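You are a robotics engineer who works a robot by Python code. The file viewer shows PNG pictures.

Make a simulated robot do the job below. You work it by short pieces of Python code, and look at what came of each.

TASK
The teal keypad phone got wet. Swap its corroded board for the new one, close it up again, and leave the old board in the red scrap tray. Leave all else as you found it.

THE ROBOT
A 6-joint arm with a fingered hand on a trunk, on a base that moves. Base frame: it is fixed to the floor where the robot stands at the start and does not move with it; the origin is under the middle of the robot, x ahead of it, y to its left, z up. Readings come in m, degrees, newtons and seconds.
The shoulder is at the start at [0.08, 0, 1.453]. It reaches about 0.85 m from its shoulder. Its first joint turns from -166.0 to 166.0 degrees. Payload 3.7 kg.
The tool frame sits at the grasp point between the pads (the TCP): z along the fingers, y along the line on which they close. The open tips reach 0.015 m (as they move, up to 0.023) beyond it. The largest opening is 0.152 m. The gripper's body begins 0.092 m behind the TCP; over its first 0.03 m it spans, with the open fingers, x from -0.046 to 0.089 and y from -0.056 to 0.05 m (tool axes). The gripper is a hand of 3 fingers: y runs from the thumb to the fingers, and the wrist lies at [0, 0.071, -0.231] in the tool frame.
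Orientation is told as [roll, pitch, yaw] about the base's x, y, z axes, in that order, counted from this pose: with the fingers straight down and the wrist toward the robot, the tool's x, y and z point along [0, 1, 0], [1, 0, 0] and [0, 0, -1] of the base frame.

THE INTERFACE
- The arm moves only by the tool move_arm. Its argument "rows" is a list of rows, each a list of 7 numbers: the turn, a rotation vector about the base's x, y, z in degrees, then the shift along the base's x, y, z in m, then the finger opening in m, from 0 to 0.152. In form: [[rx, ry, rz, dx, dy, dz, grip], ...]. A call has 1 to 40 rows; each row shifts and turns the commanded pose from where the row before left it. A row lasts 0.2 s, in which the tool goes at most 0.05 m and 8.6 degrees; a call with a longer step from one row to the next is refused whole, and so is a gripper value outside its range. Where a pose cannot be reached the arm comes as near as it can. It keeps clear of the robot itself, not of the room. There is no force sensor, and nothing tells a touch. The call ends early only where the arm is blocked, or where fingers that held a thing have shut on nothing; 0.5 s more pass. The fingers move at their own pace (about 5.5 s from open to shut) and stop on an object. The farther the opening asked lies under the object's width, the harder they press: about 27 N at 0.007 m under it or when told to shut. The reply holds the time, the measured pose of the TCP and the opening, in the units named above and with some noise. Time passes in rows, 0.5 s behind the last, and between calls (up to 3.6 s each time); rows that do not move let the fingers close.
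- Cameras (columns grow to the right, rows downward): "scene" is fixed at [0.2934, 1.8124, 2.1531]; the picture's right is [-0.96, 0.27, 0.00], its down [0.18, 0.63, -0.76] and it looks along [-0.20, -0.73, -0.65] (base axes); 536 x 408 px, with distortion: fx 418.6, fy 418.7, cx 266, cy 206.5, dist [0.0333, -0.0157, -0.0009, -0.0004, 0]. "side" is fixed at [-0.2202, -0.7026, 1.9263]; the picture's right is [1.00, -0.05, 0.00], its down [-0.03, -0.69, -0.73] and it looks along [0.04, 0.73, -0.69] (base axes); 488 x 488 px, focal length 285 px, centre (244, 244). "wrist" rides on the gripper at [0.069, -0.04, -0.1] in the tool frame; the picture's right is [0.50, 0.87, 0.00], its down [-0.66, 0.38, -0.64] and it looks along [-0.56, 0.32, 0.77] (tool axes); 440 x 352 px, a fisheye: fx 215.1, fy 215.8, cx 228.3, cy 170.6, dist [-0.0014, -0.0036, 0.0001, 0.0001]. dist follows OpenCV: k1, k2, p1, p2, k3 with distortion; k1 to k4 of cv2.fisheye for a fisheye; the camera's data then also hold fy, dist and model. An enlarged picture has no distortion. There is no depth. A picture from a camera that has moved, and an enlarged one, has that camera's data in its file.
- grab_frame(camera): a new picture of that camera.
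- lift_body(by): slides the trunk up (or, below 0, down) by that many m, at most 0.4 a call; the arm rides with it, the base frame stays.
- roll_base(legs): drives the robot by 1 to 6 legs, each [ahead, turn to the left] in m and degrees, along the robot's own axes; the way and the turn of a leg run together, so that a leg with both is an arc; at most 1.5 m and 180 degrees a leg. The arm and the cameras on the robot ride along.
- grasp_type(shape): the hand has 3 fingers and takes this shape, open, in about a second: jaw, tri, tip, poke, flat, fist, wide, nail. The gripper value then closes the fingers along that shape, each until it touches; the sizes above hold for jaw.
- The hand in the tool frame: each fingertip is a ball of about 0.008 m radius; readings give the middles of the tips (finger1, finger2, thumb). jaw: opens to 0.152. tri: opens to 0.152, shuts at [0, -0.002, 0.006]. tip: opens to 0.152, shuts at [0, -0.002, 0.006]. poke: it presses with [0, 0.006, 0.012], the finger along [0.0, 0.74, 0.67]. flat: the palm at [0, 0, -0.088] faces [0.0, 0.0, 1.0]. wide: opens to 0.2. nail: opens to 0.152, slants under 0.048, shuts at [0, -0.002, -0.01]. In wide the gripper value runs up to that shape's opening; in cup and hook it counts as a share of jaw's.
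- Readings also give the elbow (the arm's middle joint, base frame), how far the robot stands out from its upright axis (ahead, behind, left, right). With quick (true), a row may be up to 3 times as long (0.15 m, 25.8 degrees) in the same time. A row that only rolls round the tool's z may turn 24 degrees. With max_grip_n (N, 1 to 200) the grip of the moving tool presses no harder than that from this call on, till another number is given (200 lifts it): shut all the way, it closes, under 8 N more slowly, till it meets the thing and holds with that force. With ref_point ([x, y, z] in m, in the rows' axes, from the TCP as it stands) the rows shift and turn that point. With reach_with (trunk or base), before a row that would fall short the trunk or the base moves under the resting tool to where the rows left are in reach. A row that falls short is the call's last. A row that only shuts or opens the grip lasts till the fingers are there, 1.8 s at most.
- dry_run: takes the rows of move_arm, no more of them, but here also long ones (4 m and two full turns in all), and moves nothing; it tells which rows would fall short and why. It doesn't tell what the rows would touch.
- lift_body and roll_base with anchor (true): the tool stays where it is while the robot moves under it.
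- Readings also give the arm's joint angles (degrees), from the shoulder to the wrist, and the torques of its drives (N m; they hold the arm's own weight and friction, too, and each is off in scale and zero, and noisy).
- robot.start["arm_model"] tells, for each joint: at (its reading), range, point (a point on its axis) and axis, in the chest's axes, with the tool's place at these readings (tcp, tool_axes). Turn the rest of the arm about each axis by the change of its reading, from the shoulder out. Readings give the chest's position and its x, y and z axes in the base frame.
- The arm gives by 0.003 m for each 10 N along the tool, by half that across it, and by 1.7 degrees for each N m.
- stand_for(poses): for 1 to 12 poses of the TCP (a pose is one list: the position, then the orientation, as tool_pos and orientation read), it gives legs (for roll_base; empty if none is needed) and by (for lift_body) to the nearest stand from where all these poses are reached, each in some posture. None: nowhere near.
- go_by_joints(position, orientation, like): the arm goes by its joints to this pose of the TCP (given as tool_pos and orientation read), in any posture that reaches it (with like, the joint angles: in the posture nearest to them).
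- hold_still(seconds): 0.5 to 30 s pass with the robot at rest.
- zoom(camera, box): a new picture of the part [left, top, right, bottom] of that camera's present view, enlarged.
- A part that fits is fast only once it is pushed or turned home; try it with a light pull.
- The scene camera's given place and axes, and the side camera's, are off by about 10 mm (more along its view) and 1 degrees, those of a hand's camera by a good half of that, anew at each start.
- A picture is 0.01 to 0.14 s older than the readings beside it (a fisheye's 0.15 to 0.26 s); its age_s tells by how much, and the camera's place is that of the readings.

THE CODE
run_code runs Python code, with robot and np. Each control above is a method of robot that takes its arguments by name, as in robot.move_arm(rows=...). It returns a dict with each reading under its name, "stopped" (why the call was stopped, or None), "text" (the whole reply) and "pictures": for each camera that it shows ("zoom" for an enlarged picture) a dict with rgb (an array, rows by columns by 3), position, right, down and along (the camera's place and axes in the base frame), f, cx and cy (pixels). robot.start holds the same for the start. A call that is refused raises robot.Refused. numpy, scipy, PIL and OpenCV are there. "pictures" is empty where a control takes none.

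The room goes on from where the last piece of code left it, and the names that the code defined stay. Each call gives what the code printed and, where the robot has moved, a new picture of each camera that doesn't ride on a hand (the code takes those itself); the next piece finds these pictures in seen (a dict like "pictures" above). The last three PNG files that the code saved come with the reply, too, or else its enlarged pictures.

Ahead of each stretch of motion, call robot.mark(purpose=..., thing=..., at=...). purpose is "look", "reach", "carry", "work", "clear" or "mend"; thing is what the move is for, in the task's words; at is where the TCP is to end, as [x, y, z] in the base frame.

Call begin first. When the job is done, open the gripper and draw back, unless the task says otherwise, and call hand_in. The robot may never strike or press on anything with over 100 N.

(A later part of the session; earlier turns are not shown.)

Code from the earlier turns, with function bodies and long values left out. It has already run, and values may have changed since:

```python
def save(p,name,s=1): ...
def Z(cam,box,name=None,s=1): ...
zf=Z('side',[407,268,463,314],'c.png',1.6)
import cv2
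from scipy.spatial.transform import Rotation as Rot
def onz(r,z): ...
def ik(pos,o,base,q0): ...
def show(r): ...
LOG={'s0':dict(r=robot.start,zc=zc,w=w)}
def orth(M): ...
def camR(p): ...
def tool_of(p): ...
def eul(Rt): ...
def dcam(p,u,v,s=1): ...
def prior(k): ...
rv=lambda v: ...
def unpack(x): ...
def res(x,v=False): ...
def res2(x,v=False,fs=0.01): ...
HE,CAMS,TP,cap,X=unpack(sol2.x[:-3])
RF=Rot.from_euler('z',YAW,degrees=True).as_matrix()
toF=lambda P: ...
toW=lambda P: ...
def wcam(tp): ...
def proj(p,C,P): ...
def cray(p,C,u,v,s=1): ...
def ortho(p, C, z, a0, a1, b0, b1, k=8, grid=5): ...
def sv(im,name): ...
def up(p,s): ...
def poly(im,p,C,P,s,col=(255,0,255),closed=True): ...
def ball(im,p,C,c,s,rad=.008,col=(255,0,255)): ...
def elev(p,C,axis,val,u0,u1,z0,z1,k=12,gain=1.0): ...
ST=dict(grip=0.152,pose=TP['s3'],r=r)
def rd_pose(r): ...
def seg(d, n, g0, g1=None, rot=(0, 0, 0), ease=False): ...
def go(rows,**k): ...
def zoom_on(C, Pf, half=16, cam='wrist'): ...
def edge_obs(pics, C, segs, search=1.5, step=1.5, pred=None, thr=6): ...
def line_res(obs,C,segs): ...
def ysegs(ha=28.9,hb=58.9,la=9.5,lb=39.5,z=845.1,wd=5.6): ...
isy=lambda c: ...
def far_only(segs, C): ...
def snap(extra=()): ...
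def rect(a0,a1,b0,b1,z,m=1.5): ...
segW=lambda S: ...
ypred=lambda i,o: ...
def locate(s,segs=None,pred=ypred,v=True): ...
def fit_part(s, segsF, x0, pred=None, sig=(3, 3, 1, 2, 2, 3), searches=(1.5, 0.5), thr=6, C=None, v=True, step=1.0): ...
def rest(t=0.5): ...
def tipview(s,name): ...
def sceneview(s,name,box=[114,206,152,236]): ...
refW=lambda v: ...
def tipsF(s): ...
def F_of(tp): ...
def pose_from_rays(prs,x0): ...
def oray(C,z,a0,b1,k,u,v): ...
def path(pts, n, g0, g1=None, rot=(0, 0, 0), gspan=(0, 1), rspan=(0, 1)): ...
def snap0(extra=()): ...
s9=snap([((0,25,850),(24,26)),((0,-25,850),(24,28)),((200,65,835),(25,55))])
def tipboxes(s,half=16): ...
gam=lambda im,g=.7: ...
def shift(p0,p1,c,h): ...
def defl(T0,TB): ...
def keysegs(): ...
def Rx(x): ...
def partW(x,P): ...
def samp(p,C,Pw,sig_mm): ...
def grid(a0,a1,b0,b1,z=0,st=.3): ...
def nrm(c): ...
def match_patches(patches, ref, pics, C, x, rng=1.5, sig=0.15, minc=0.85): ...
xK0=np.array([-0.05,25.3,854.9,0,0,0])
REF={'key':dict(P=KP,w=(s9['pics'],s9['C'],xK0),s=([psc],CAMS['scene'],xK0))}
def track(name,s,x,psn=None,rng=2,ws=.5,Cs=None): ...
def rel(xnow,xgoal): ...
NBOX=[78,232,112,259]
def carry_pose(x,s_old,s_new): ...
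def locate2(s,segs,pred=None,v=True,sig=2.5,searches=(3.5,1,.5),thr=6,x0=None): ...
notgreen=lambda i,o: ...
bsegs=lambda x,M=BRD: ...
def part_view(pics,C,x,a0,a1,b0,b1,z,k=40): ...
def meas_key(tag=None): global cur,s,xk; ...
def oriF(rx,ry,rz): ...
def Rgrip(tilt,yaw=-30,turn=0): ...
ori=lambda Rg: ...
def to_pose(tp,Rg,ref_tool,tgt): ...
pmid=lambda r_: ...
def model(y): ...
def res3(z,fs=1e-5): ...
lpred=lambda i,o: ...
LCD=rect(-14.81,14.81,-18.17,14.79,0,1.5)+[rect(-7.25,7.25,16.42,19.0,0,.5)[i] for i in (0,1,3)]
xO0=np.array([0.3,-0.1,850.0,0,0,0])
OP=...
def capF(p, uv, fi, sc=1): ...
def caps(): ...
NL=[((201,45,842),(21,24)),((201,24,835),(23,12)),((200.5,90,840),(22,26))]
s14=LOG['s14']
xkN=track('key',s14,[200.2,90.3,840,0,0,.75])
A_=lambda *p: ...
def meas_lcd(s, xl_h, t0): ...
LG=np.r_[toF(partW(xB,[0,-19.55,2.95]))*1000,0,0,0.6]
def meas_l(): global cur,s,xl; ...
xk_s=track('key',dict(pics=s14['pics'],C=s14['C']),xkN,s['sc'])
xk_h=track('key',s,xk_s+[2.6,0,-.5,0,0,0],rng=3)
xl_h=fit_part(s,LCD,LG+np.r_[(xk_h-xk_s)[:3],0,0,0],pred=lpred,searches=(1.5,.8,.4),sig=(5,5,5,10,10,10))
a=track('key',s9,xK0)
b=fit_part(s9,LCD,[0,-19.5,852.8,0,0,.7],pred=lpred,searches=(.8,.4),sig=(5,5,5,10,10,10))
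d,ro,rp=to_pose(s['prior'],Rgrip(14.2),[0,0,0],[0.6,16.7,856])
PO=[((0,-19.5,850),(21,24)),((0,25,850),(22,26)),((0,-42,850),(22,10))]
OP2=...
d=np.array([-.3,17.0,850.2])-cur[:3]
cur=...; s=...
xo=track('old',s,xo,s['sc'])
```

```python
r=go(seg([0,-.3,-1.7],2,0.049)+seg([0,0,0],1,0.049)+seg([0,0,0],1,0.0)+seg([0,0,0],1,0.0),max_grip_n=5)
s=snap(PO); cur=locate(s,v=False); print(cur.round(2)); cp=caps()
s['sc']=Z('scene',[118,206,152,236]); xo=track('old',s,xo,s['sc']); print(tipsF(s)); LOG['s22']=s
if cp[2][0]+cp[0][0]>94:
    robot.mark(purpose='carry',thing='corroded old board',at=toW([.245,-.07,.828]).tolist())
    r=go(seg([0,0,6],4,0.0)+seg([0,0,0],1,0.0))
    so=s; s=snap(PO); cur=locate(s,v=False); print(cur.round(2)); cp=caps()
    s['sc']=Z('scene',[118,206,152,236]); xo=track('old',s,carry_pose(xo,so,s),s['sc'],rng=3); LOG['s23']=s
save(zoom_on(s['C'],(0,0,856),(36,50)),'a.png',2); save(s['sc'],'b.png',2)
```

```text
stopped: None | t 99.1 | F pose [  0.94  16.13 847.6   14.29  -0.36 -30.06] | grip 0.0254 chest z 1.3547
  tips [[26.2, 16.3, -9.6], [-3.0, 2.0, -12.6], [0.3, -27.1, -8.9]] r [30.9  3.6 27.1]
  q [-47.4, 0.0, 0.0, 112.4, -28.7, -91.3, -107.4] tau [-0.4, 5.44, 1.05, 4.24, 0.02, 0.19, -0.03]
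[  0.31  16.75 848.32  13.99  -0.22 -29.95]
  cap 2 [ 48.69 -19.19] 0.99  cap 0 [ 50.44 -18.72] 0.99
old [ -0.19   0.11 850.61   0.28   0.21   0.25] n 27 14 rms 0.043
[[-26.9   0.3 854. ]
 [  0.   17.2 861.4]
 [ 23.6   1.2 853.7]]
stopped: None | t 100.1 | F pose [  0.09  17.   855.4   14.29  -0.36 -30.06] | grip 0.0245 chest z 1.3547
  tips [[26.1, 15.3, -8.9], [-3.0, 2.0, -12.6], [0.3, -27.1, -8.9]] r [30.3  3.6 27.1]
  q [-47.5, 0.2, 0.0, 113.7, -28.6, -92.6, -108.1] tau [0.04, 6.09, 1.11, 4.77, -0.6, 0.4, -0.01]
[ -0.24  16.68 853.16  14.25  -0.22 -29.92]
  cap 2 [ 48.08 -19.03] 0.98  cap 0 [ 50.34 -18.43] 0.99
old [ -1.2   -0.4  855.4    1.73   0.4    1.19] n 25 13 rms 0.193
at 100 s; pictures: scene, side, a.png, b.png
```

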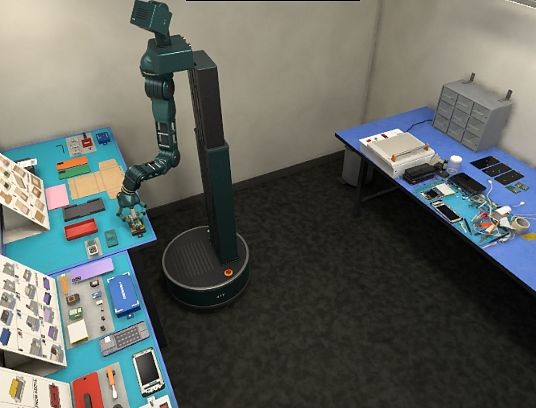

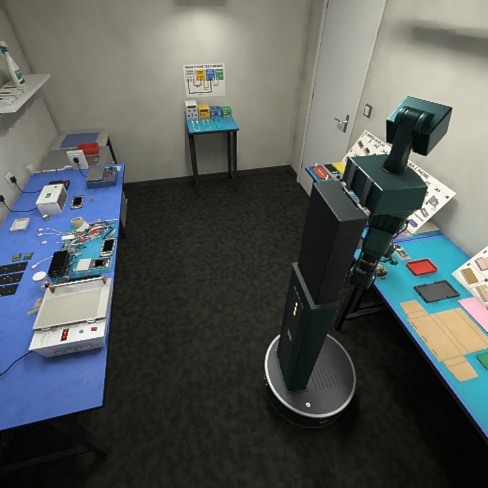

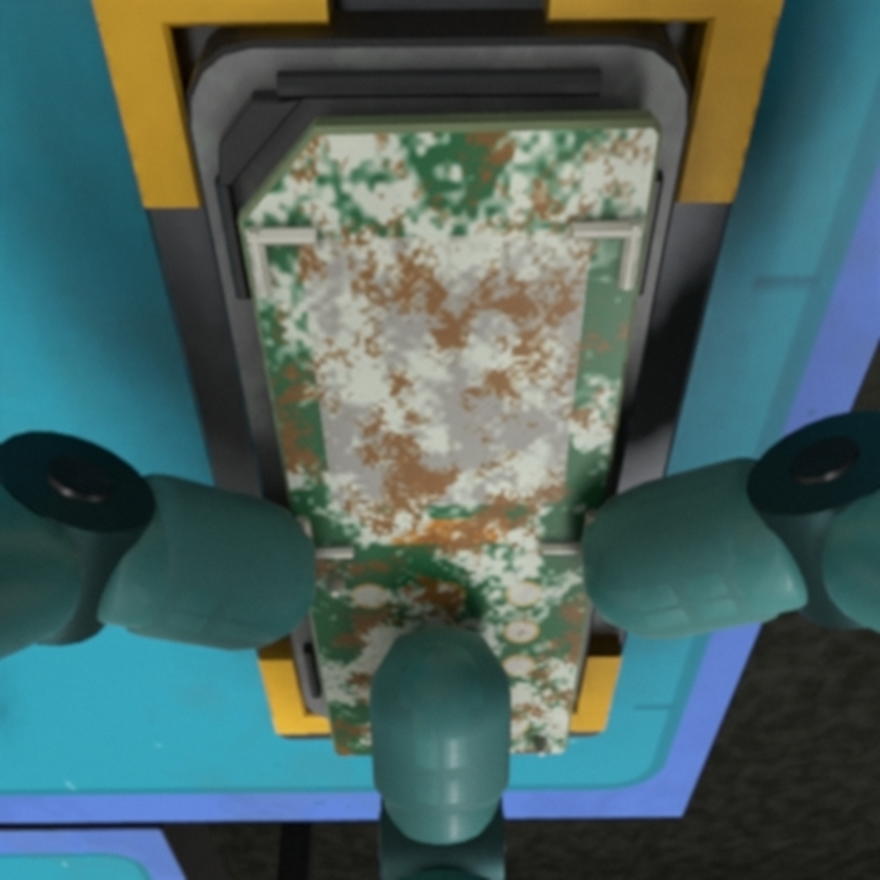

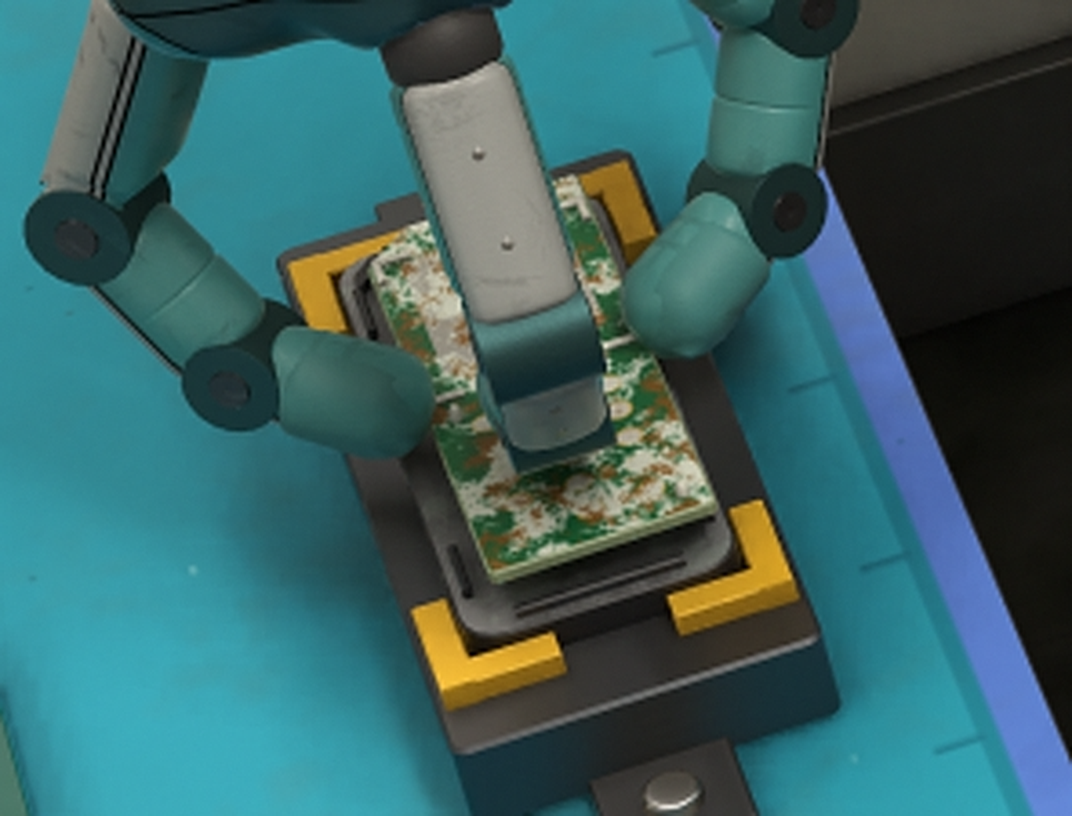

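```python
ptr=Z('scene',[58,214,104,246]); ptd=Z('side',[400,250,444,284])
sv(np.hstack([ortho(ptr,CAMS['scene'],.846,150,305,-122,-18,4,10),ortho(ptd,CAMS['side'],.846,150,305,-122,-18,4,10)]),'a.png')
def finger_pts(rs):
    out=[]
    for rad,r_ in zip((np.array([.866,.5,0]),np.array([-.866,.5,0]),np.array([0,-1.,0])),rs):
        lat=np.cross([0,0,1],rad); zt=-10+max(0,r_-32)*.4
        B=rad*r_+[0,0,zt]; J=rad*(r_+20.7)+[0,0,-19]; K=rad*(r_+37)+[0,0,-50]
        for u in np.linspace(0,.7,4): out.append((*(B+(J-B)*u),9))
        for u in (.3,.6,1): out.append((*(J+(K-J)*u),9.5))
        for sd in(-1,0,1):
            for th in np.linspace(0,2*np.pi,10,endpoint=False): out.append((*(J+sd*8*lat+7.5*(np.cos(th)*rad+np.sin(th)*np.array([0,0,1]))),1))
    return np.array(out)
FP=np.vstack([finger_pts((29.7,3.6,27.5)),finger_pts((31.5,20,30.5)),finger_pts((33.5,33.5,33.5))])
Rh=RF.T@s['pose'][1]; th_=toF(s['pose'][0])*1000
Rbh=Rx(xo).T@Rh; tbh=Rx(xo).T@(th_-xo[:3]); FPb=FP[:,:3]@Rbh.T+tbh
TC=np.array([227.5,-70.8]); 
def tray_sd(P):
    q=np.abs(P[:,:2]-TC)-[64.8,39.2]; d2=np.linalg.norm(np.maximum(q,0),axis=1)+np.minimum(q.max(1),0); dw=np.abs(d2)-1.3; dz=P[:,2]-846.3
    return np.minimum(np.hypot(np.maximum(dw,0),np.maximum(dz,0))+np.minimum(np.maximum(dw,dz),0),P[:,2]-825)
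BC=np.array([[a,b,-2.4] for a in(-18.7,18.7) for b in np.linspace(-48.3,48.3,9)])
outs=[]
for roll in (-20,-12,-6,0,6,12,20):
  for pitch in (0,-7,-14,-20,-26):
    for turn in (-90,-78):
      Rm=Rot.from_euler('ZXY',[turn,pitch,roll],degrees=True).as_matrix(); Pf=FPb@Rm.T; Pb=BC@Rm.T
      for da in (0,-6,-10):
        for db in (-14,-7,0,7,14):
          if np.any(np.abs(Pb[:,:2]+[da,db])>[61,35]): continue
          for z in np.arange(866,826,-1.):
            c=np.r_[TC+[da,db],z]
            if min((tray_sd(Pf+c)-FP[:,3]).min(),tray_sd(Pb+c).min()+1)<1: break
          outs.append((z+1,round(z+1+Pb[:,2].min()),roll,pitch,turn,da,db))
outs.sort(); print([tuple(int(v) for v in o) for o in outs[:14]]); print([tuple(int(v) for v in o) for o in outs if o[2]==0 and o[6]==0 and o[4]==-90])
```

```text
[(850, 834, -6, -14, -90, -10, -14), (850, 834, -6, -14, -90, -6, -14), (850, 834, -6, -14, -90, 0, -14), (850, 836, 0, -14, -90, -10, 0), (850, 836, 0, -14, -90, -6, 0), (850, 836, 0, -14, -90, 0, 0), (850, 836, 0, -14, -78, -10, 0), (850, 836, 0, -14, -78, -6, 0), (850, 836, 0, -14, -78, 0, 0), (850, 840, -6, -7, -90, -10, -14), (850, 840, -6, -7, -90, -6, -14), (850, 840, -6, -7, -90, 0, -14), (851, 835, -6, -14, -90, -10, -7), (851, 835, -6, -14, -90, -6, -7)]
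[(850, 836, 0, -14, -90, -10, 0), (850, 836, 0, -14, -90, -6, 0), (850, 836, 0, -14, -90, 0, 0), (851, 843, 0, -7, -90, -10, 0), (851, 843, 0, -7, -90, -6, 0), (851, 843, 0, -7, -90, 0, 0), (851, 849, 0, 0, -90, -10, 0), (851, 849, 0, 0, -90, -6, 0), (851, 849, 0, 0, -90, 0, 0), (853, 834, 0, -20, -90, -10, 0), (854, 835, 0, -20, -90, -6, 0), (856, 837, 0, -20, -90, 0, 0), (860, 837, 0, -26, -90, -10, 0), (861, 838, 0, -26, -90, -6, 0), (862, 839, 0, -26, -90, 0, 0)]
at 100 s; pictures: a.png
```

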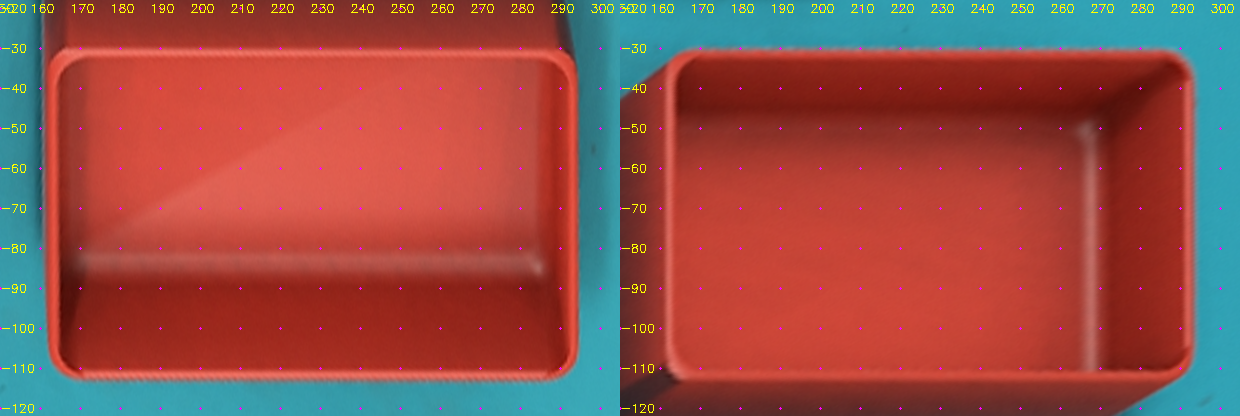

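```python
xg=np.array([225,-71,857,0,0,-86.]); d,ro=rel(xo,xg); print(d,ro)
rows=path([[12,-2,11],[110,-30,13],[d[0]-25,d[1]+6,d[2]+8],d],22,0.0,rot=ro,rspan=(.2,.97))+seg([0,0,0],1,0.0)
rp=refW(xo[:3]-cur[:3])
def sim(rows,tp,rp,cz=1.3547):
    t,Rt=tp[0].copy(),tp[1].copy(); rl=Rt.T@np.array(rp); q=ST['r']['joint angles']; worst=(99,0)
    for x in rows:
        p=t+Rt@rl+np.array(x[3:6]); Rt=rv(np.radians(x[:3]))@Rt; t=p-Rt@rl
        q,e,m=ik(t,eul(Rt),(0.2162,0.014,7.67,cz),q); worst=(min(worst[0],m),max(worst[1],e))
    print('margin',round(worst[0],1),'err',round(worst[1],2),'end q',q.round(0),F_of((t,Rt)).round(1),'max turn',max(np.linalg.norm(x[:3]) for x in rows))
sim(rows,s['pose'],rp)
print(robot.dry_run(rows=[[float(v) for v in x] for x in rows],ref_point=rp)['text'])
```

```text
[226.1995 -70.604    1.599 ] [ -1.6971   0.9845 -87.1867]
margin 7.3 err 0.0 end q [ -25.   48.    0.   34.  -30. -103.  -38.] [ 242.   -71.1  854.2   -0.   -12.5 -117.1] max turn 6.749180869329188
every row is in reach
fingertips at the last pose, as now bent (base frame): [[0.751, 0.278, 0.86], [0.774, 0.257, 0.868], [0.764, 0.23, 0.861]]
at 100 s; pictures: scene, side
```

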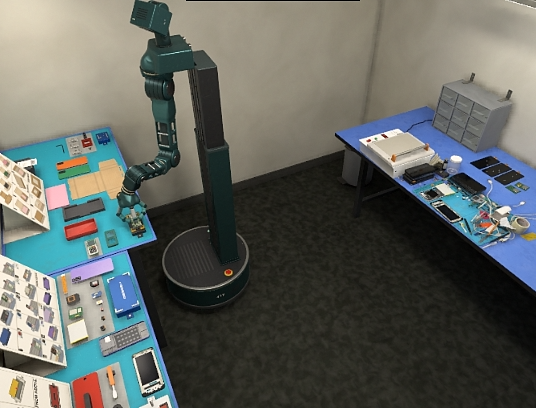

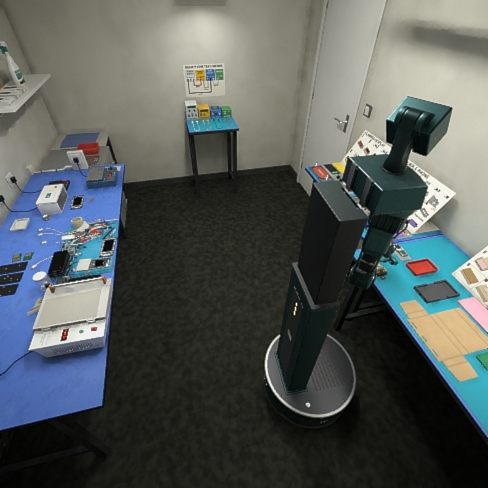

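```python
card=toF(onz(cray(zf,CAMS['side'],622,155,1.6),.8227))*1000; print('card corner',card); assert card[0]>330
robot.mark(purpose='carry',thing='corroded old board',at=toW([.242,-.071,.848]).tolist())
r=go(rows,ref_point=rp)
TRV=[((200,-71,855),(26,22)),((245,-71,855),(30,22)),((168,-40,846),(14,14)),((168,-102,846),(14,14)),((280,-71,846),(18,44))]
so=s; s=snap0(TRV); LOG['s24']=s
save(s['w'],'a.png',2); s['sc']=sceneview(s,'b.png',[58,208,104,246]); s['sd']=Z('side',[396,244,444,284],'c.png',1.6)
```

```text
card corner [ 358.4689 -139.9933  822.7   ]
stopped: None | t 105.2 | F pose [ 242.14  -70.02  854.     -0.05  -12.51 -117.  ] | grip 0.0241 chest z 1.3547
  tips [[26.1, 15.3, -8.9], [-3.0, 2.0, -12.6], [0.3, -27.1, -8.9]] r [30.3  3.6 27.1]
  q [-25.3, 47.7, 0.0, 36.0, -30.0, -103.6, -38.8] tau [0.08, 14.43, 1.23, 4.34, -0.65, -0.24, -0.01]
at 105 s; pictures: scene, side, a.png, b.png, c.png
```

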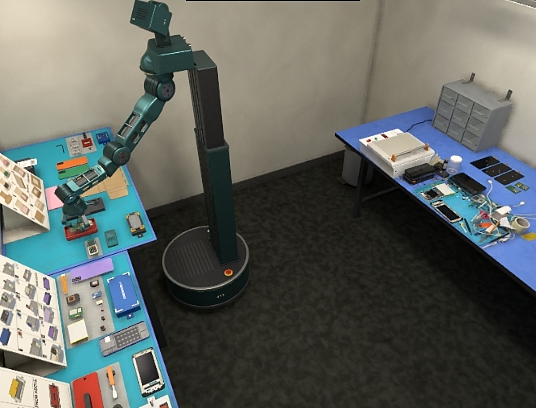

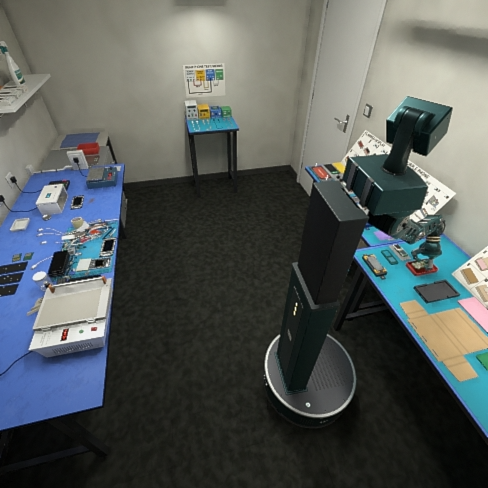

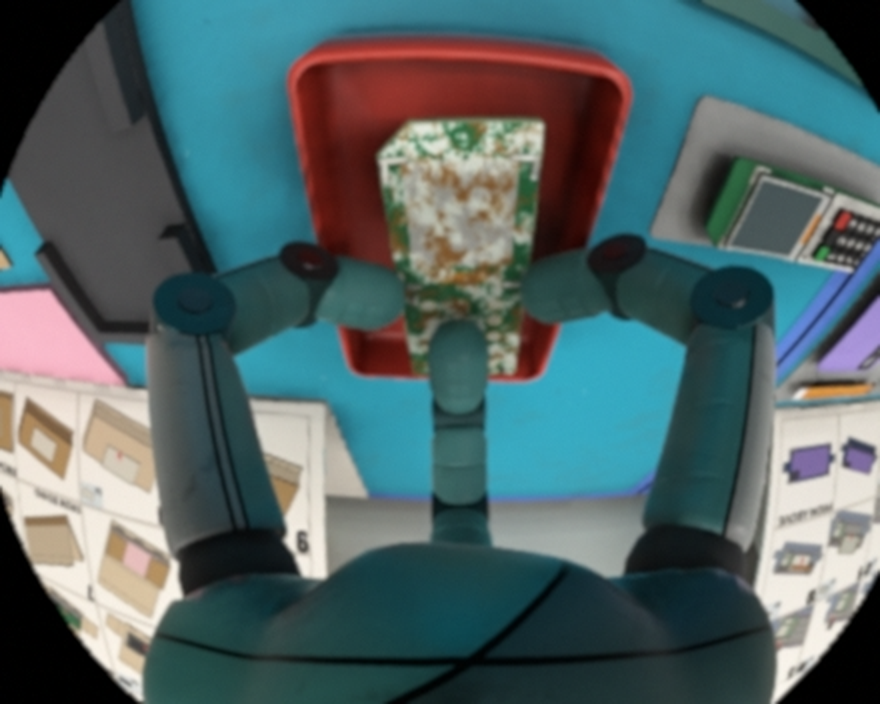

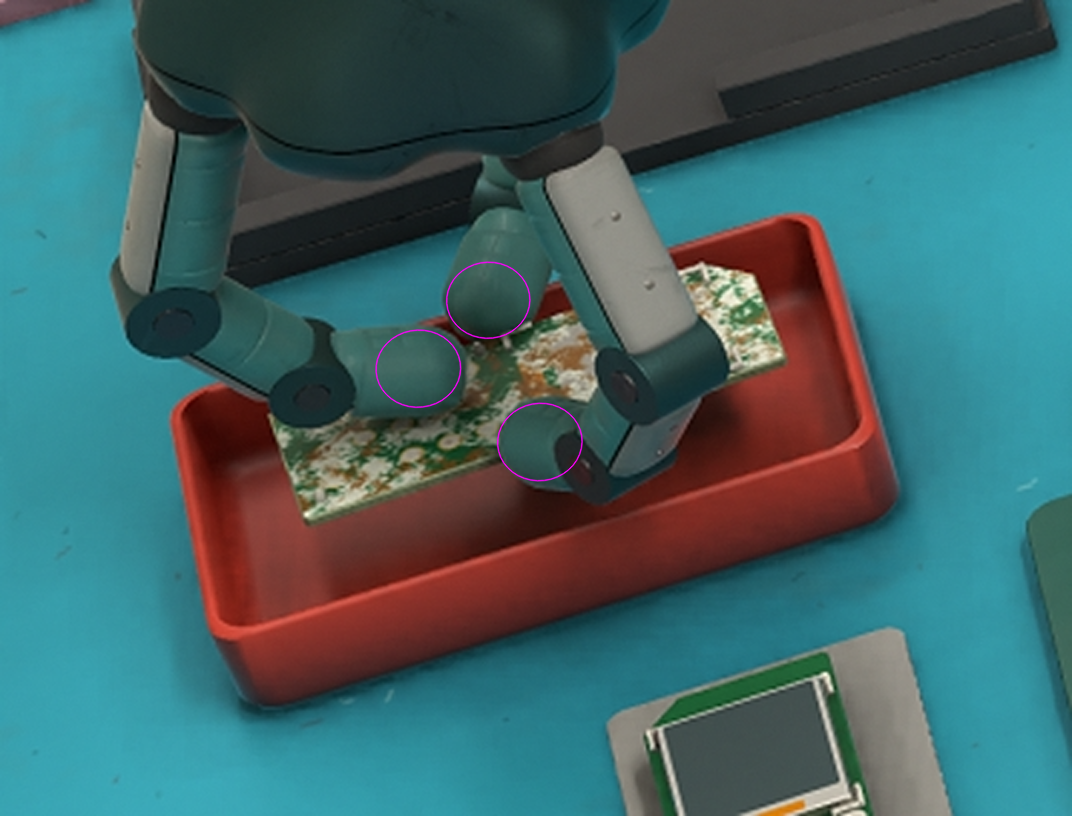

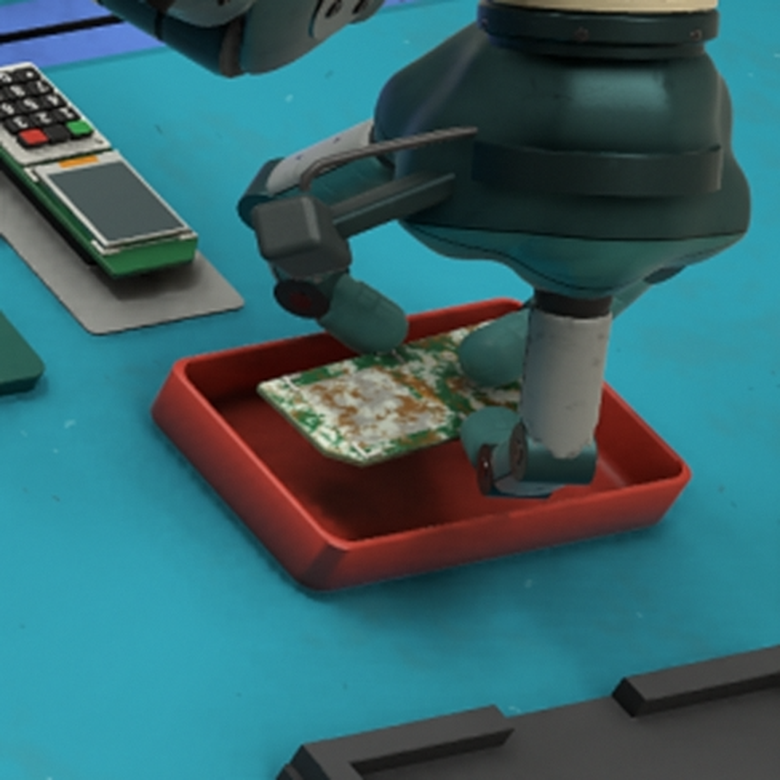

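```python
cur=F_of(s['pose']); xo=carry_pose(xo,so,s)
r=go(seg([0,-.7,-6.5],4,0.0,rot=(0,5,0),ease=True)+seg([0,0,0],1,0.0),ref_point=refW(xo[:3]-cur[:3]))
robot.mark(purpose='clear',thing='corroded old board',at=toW([.242,-.071,.862]).tolist())
r=go(seg([0,0,0],1,0.050))
s=snap0([((200.5,90,840),(22,26))]); LOG['s25']=s
save(s['w'],'a.png',2); s['sc']=Z('scene',[58,208,104,246],'b.png',2); s['ph']=Z('scene',[120,208,152,234],'c.png',2); s['nb']=Z('scene',NBOX); s['phd']=Z('side',[360,250,390,282])
```

```text
stopped: None | t 106.7 | F pose [ 240.63  -72.58  850.2     0.26   -9.21 -117.04] | grip 0.0241 chest z 1.3547
  tips [[26.1, 15.3, -8.9], [-3.0, 2.0, -12.6], [0.3, -27.1, -8.9]] r [30.3  3.6 27.1]
  q [-24.7, 54.3, 0.0, 21.1, -28.3, -98.6, -37.0] tau [0.26, 15.42, 1.08, 3.89, -0.58, -0.24, -0.01]
stopped: None | t 108.1 | F pose [ 240.07  -71.76  852.7     0.39   -9.16 -117.03] | grip 0.0536 chest z 1.3547
  tips [[32.4, 19.0, -1.1], [-27.9, 15.3, -8.9], [-0.3, -33.6, -8.5]] r [37.6 31.8 33.6]
  q [-24.6, 54.4, 0.0, 21.3, -28.2, -98.8, -37.3] tau [0.19, 13.97, 1.15, 3.46, -0.41, 0.05, 0.03]
at 108 s; pictures: scene, side, a.png, b.png, c.png
```

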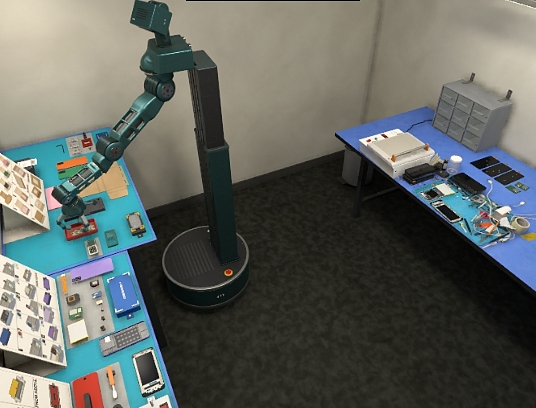

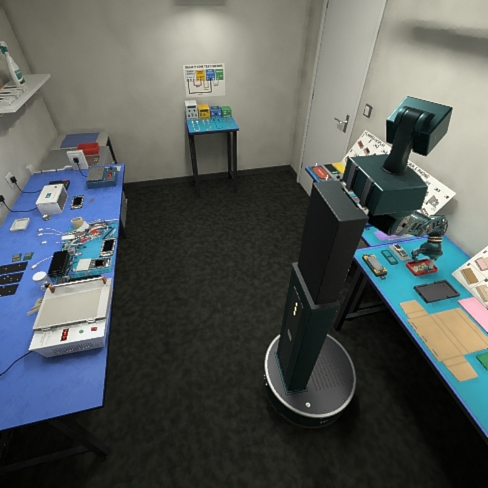

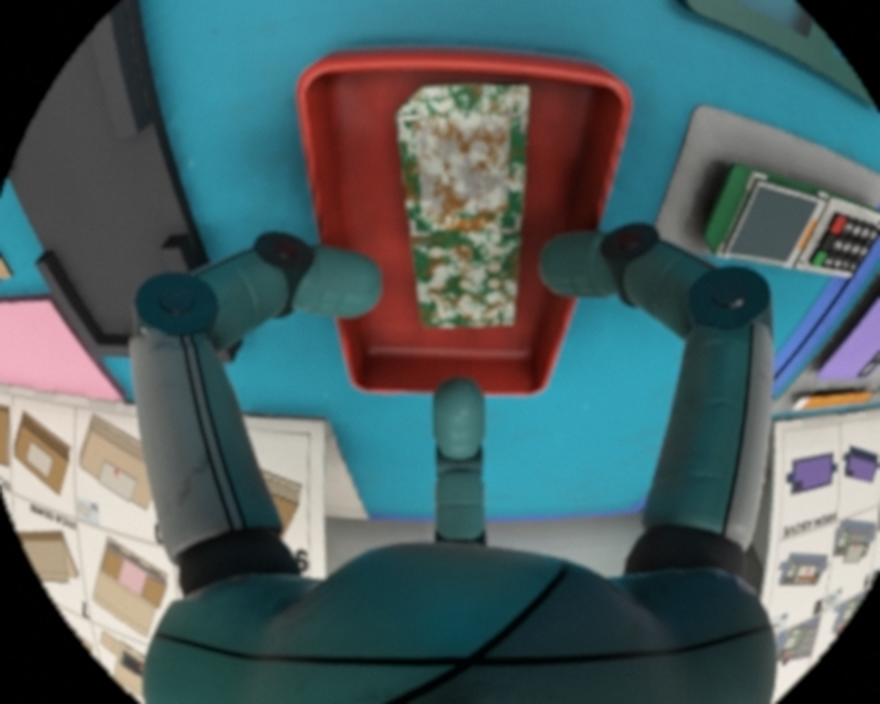

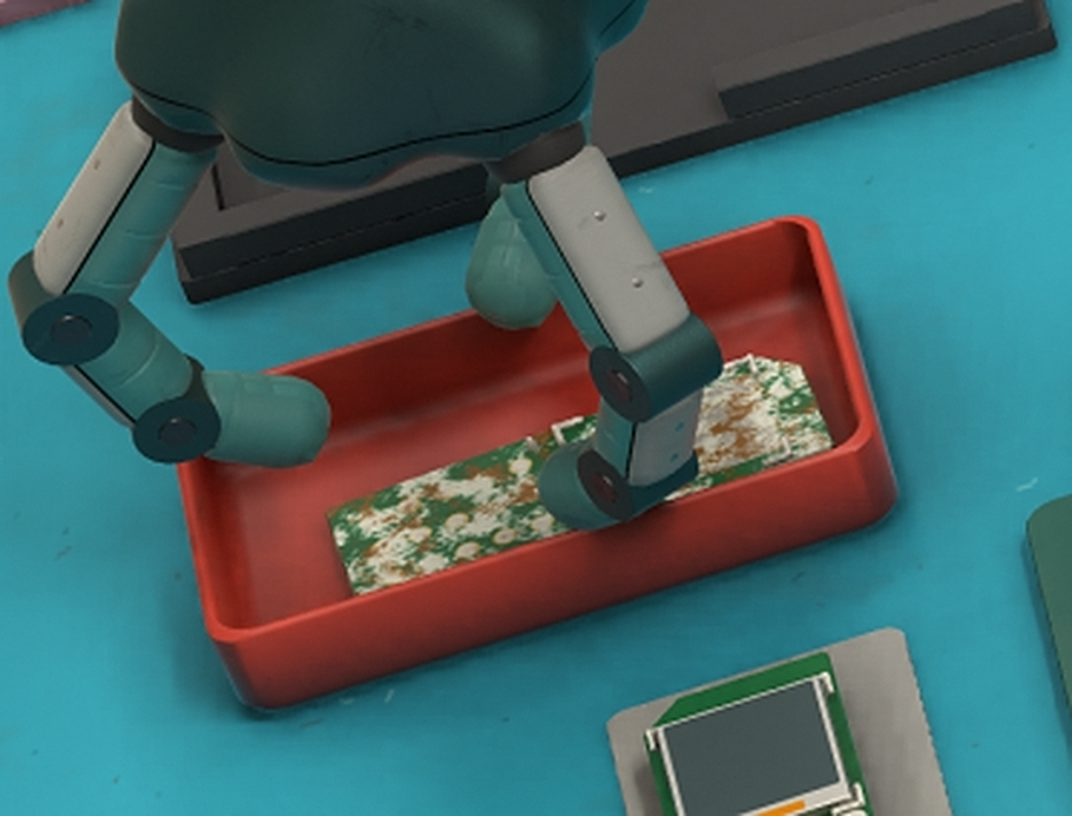

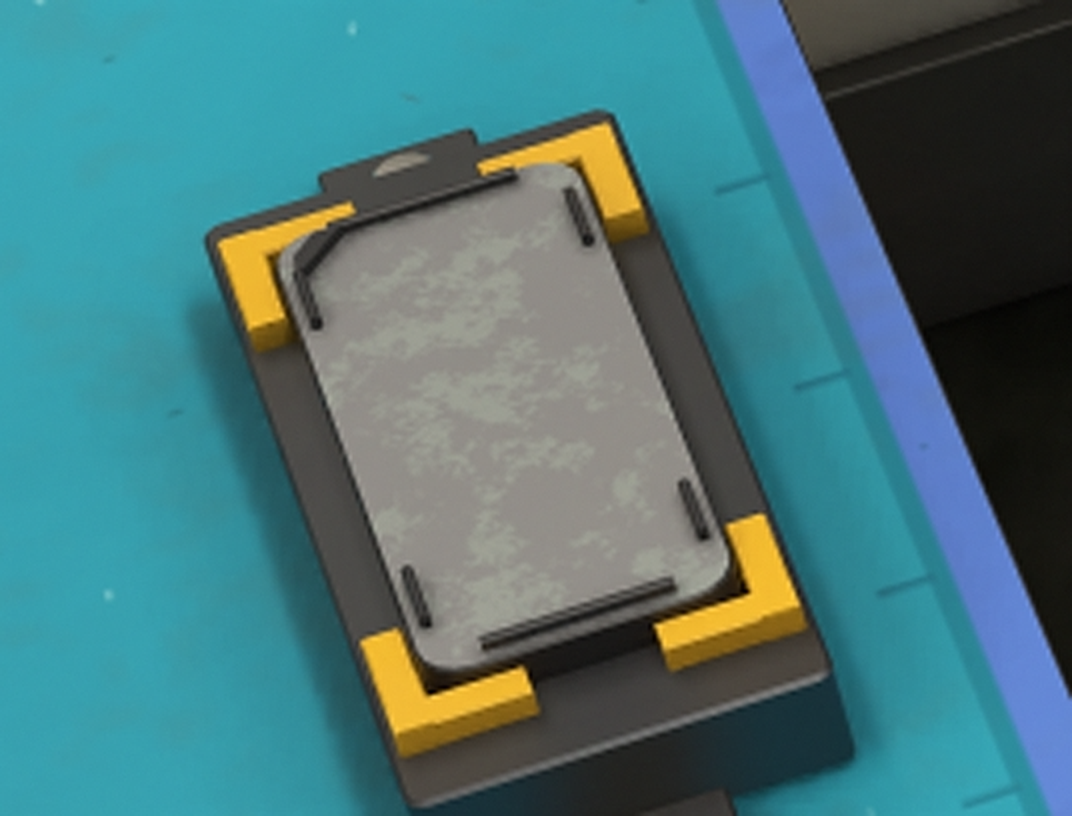

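```python
robot.mark(purpose='reach',thing='new board',at=toW([.2007,.082,.834]).tolist())
pc=(s['prior'][0]-[0,0,.002],s['prior'][1])
d,ro,rp=to_pose(pc,Rgrip(14,-30,.6),[0,0,0],[203.2,82.2,845])
rows=path([[-1,0,16],[d[0]*.3,d[1]*.3,26],[d[0]*.9,d[1]*.93,18],d],20,0.050,0.048,rot=ro,rspan=(.12,.92),gspan=(.2,.5))+seg([0,0,0],1,0.048)
sim(rows,pc,[0,0,0])
r=go(rows)
NA=[((201,45,838),(21,24)),((201,24,835),(23,12)),((200.5,90,840),(22,26))]
def loc_by_key(s,xk_true,guess=(2.8,.2,.8)):
    xh=track('key',s,xk_true+np.r_[guess,0,0,0],rng=3); xlh=fit_part(s,LCD,np.r_[toF(partW(xh,[-.05,-44.55,-2.25]))*1000,xh[3:]],pred=lpred,searches=(1.5,.8,.4),sig=(5,5,5,10,10,10),v=False)
    t=((xk_true-xh)[:3]+(XL_true-xlh)[:3])/2
    s['pose']=(s['pose'][0]+RF@t/1000,s['pose'][1]); s['C']=wcam(s['pose']); print('screen',xlh.round(2),'t',t.round(2),'hand',F_of(s['pose']).round(2)); return F_of(s['pose'])
XK_true=np.array([200.36,90.15,839.95,0,0,.6]); XL_true=np.array([200.8,45.6,837.75,0,0,.65])
s=snap0(NA); LOG['s26']=s; s['sc']=Z('scene',NBOX,'b.png',2); cur=loc_by_key(s,XK_true); caps(); print(tipsF(s))
save(zoom_on(s['C'],(201,65,840),(36,50)),'a.png',2); Z('scene',[58,208,104,246],'c.png',1.5);
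```

```text
margin 9.3 err 0.0 end q [ -36.   36.    0.   57.  -26.  -69. -109.] [203.2  82.2 845.   14.    0.1 -29.4] max turn 7.185402683744116
stopped: None | t 112.4 | F pose [201.86  82.69 844.2   13.77   0.06 -29.57] | grip 0.0489 chest z 1.3547
  tips [[28.0, 16.4, -10.1], [-27.9, 15.3, -8.9], [0.0, -33.1, -10.0]] r [32.4 31.8 33.1]
  q [-36.5, 35.7, 0.0, 57.6, -26.1, -69.5, -108.8] tau [-0.02, 13.9, 1.12, 5.08, -0.57, 0.43, 0.04]
Traceback (most recent call last):
  File "code76", line 13, in <module>
    s=snap0(NA); LOG['s26']=s; s['sc']=Z('scene',NBOX,'b.png',2); cur=loc_by_key(s,XK_true); caps(); print(tipsF(s))
                                                                      ~~~~~~~~~~^^^^^^^^^^^
  File "code76", line 9, in loc_by_key
    xh=track('key',s,xk_true+np.r_[guess,0,0,0],rng=3); xlh=fit_part(s,LCD,np.r_[toF(partW(xh,[-.05,-44.55,-2.25]))*1000,xh[3:]],pred=lpred,searches=(1.5,.8,.4),sig=(5,5,5,10,10,10),v=False)
  File "code45", line 42, in track
    so=least_squares(f,x,loss='soft_l1',f_scale=.1); x=so.x
  File "code45", line 41, in <lambda>
    f=lambda x:np.r_[np.concatenate([np.cross(partW(x,P)-o,d)*1000*wt for P,(o,d),wt in m+m2]),(x-x0)*.004]
                     ~~~~~~~~~~~~~~^^^^^^^^^^^^^^^^^^^^^^^^^^^^^^^^^^^^^^^^^^^^^^^^^^^^^^^^^^^
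ValueError: need at least one array to concatenate
at 112 s; pictures: scene, side, b.png
```

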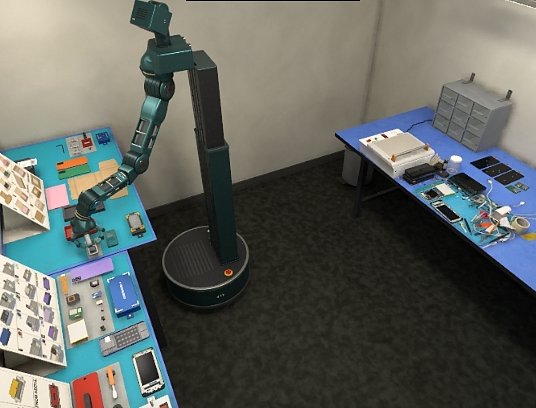

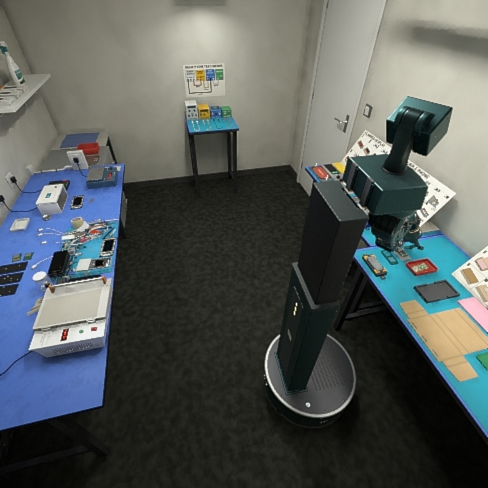

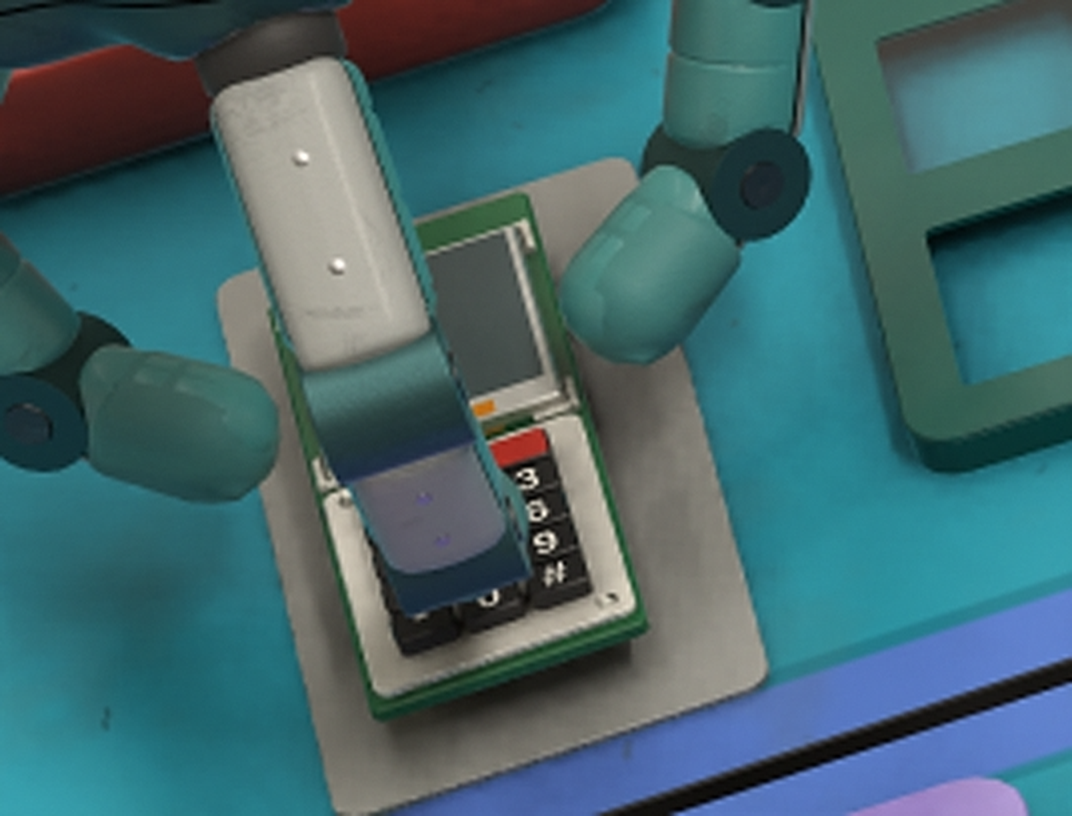

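```python
save(zoom_on(s['C'],(201,65,840),(36,50)),'a.png',2); sv(ortho(s['pics'],s['C'],.84,175,230,10,120,8),'b.png'); print(F_of(s['prior']))
```

```text
[201.7093  83.3851 844.2443  13.7893   0.0775 -29.5703]
at 112 s; pictures: a.png, b.png
```

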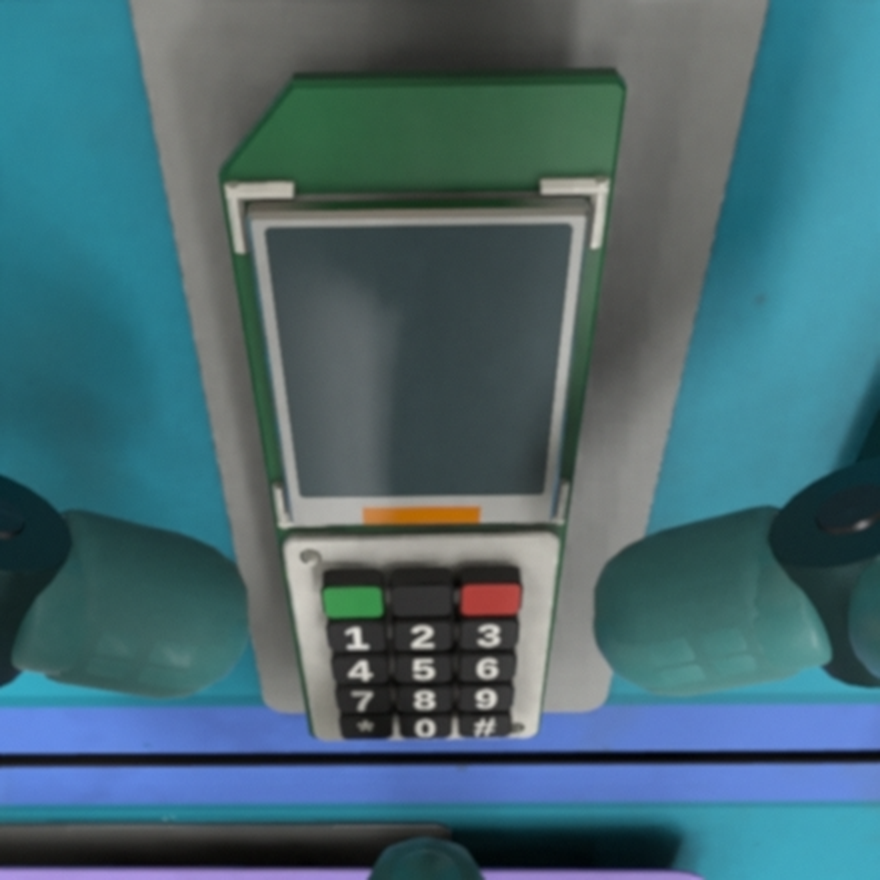

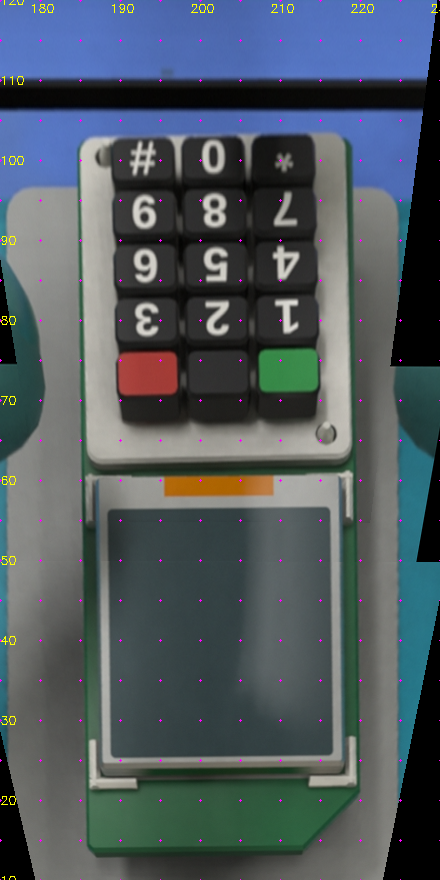

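```python
def pv_raw(pics,C,x,a0,a1,b0,b1,z,k=5):
    A,B=np.meshgrid(a0+(np.arange(int((a1-a0)*k))+.5)/k,b0+(np.arange(int((b1-b0)*k))+.5)/k)
    Pw=partW(x,np.stack([A,B,np.full_like(A,z)],-1)); im=np.zeros(A.shape+(3,),np.uint8)
    for p in sorted(pics,key=lambda p:p['f']):
        uv=proj(p,C,Pw).astype(np.float32); i2=cv2.remap(p['rgb'],uv[...,0],uv[...,1],cv2.INTER_LINEAR)
        m=(uv[...,0]>1)&(uv[...,1]>1)&(uv[...,0]<p['rgb'].shape[1]-2)&(uv[...,1]<p['rgb'].shape[0]-2); im[m]=i2[m]
    return im
KT=pv_raw(s9['pics'],s9['C'],xK0,-13,13,-17,10,0)
def coarse_key(s,x):
    im=pv_raw(s['pics'],s['C'],x,-22,22,-26,19,0); R_=cv2.matchTemplate(im,KT,cv2.TM_CCOEFF_NORMED); j,i=np.unravel_index(R_.argmax(),R_.shape)
    return np.r_[toF(partW(x,[i/5-9,j/5-9,0]))*1000,x[3:]]
def key_lcd(s,x):
    xh=track('key',s,coarse_key(s,x),rng=1.5); xlh=fit_part(s,LCD,np.r_[toF(partW(xh,[-.05,-44.55,-2.25]))*1000,xh[3:]],pred=lpred,searches=(1.5,.8,.4),sig=(5,5,5,10,10,10),v=False)
    print('screen',xlh.round(2),'rel. keypad',((xlh[:3]-xh[:3])@Rx(xlh)).round(2)); return xh,xlh
def loc_by_key(s):
    xh,xlh=key_lcd(s,XK_true); t=((XK_true-xh)[:3]+(XL_true-xlh)[:3])/2
    s['pose']=(s['pose'][0]+RF@t/1000,s['pose'][1]); s['C']=wcam(s['pose']); print('t',t.round(2),'hand',F_of(s['pose']).round(2)); return F_of(s['pose'])
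cur=loc_by_key(s); caps(); print(tipsF(s))
xh,xlh=key_lcd(s,XK_true)
sv(np.hstack([part_view(s['pics'],s['C'],xlh,-22,22,-33,-10,-2.85,14),part_view(LOG['s21']['pics'],LOG['s21']['C'],np.array([0,-19.55,852.85,0,0,0]),-22,22,-33,-10,-2.85,14)]),'a.png')
sv(np.hstack([ortho(LOG['s25']['ph'],CAMS['scene'],.8488,-26,26,-56,56,8,grid=2),ortho(LOG['s25']['phd'],CAMS['side'],.8488,-26,26,-56,56,8,grid=2),ortho(s9['pics'],s9['C'],.8488,-26,26,-56,56,8,grid=2)]),'b.png')
```

```text
key [202.04  91.32 836.24   0.17  -0.15   0.56] n 14 0 rms 0.027
screen [202.48  46.68 834.07   0.25   0.03   0.65] rel. keypad [ -0.07 -44.66  -1.97]
t [-1.68 -1.13  3.69] hand [200.03  82.26 847.94  13.79   0.08 -29.57]
  cap 2 [ 53.55 -19.64] 0.87  cap 0 [ 53.02 -19.1 ] 0.9
[[172.   64.1 853.9]
 [200.5 111.  864.2]
 [228.8  64.  853.7]]
key [200.36  90.19 839.94   0.17  -0.14   0.56] n 14 0 rms 0.026
screen [200.8   45.55 837.77   0.25   0.02   0.65] rel. keypad [ -0.07 -44.65  -1.97]
at 112 s; pictures: a.png, b.png
```

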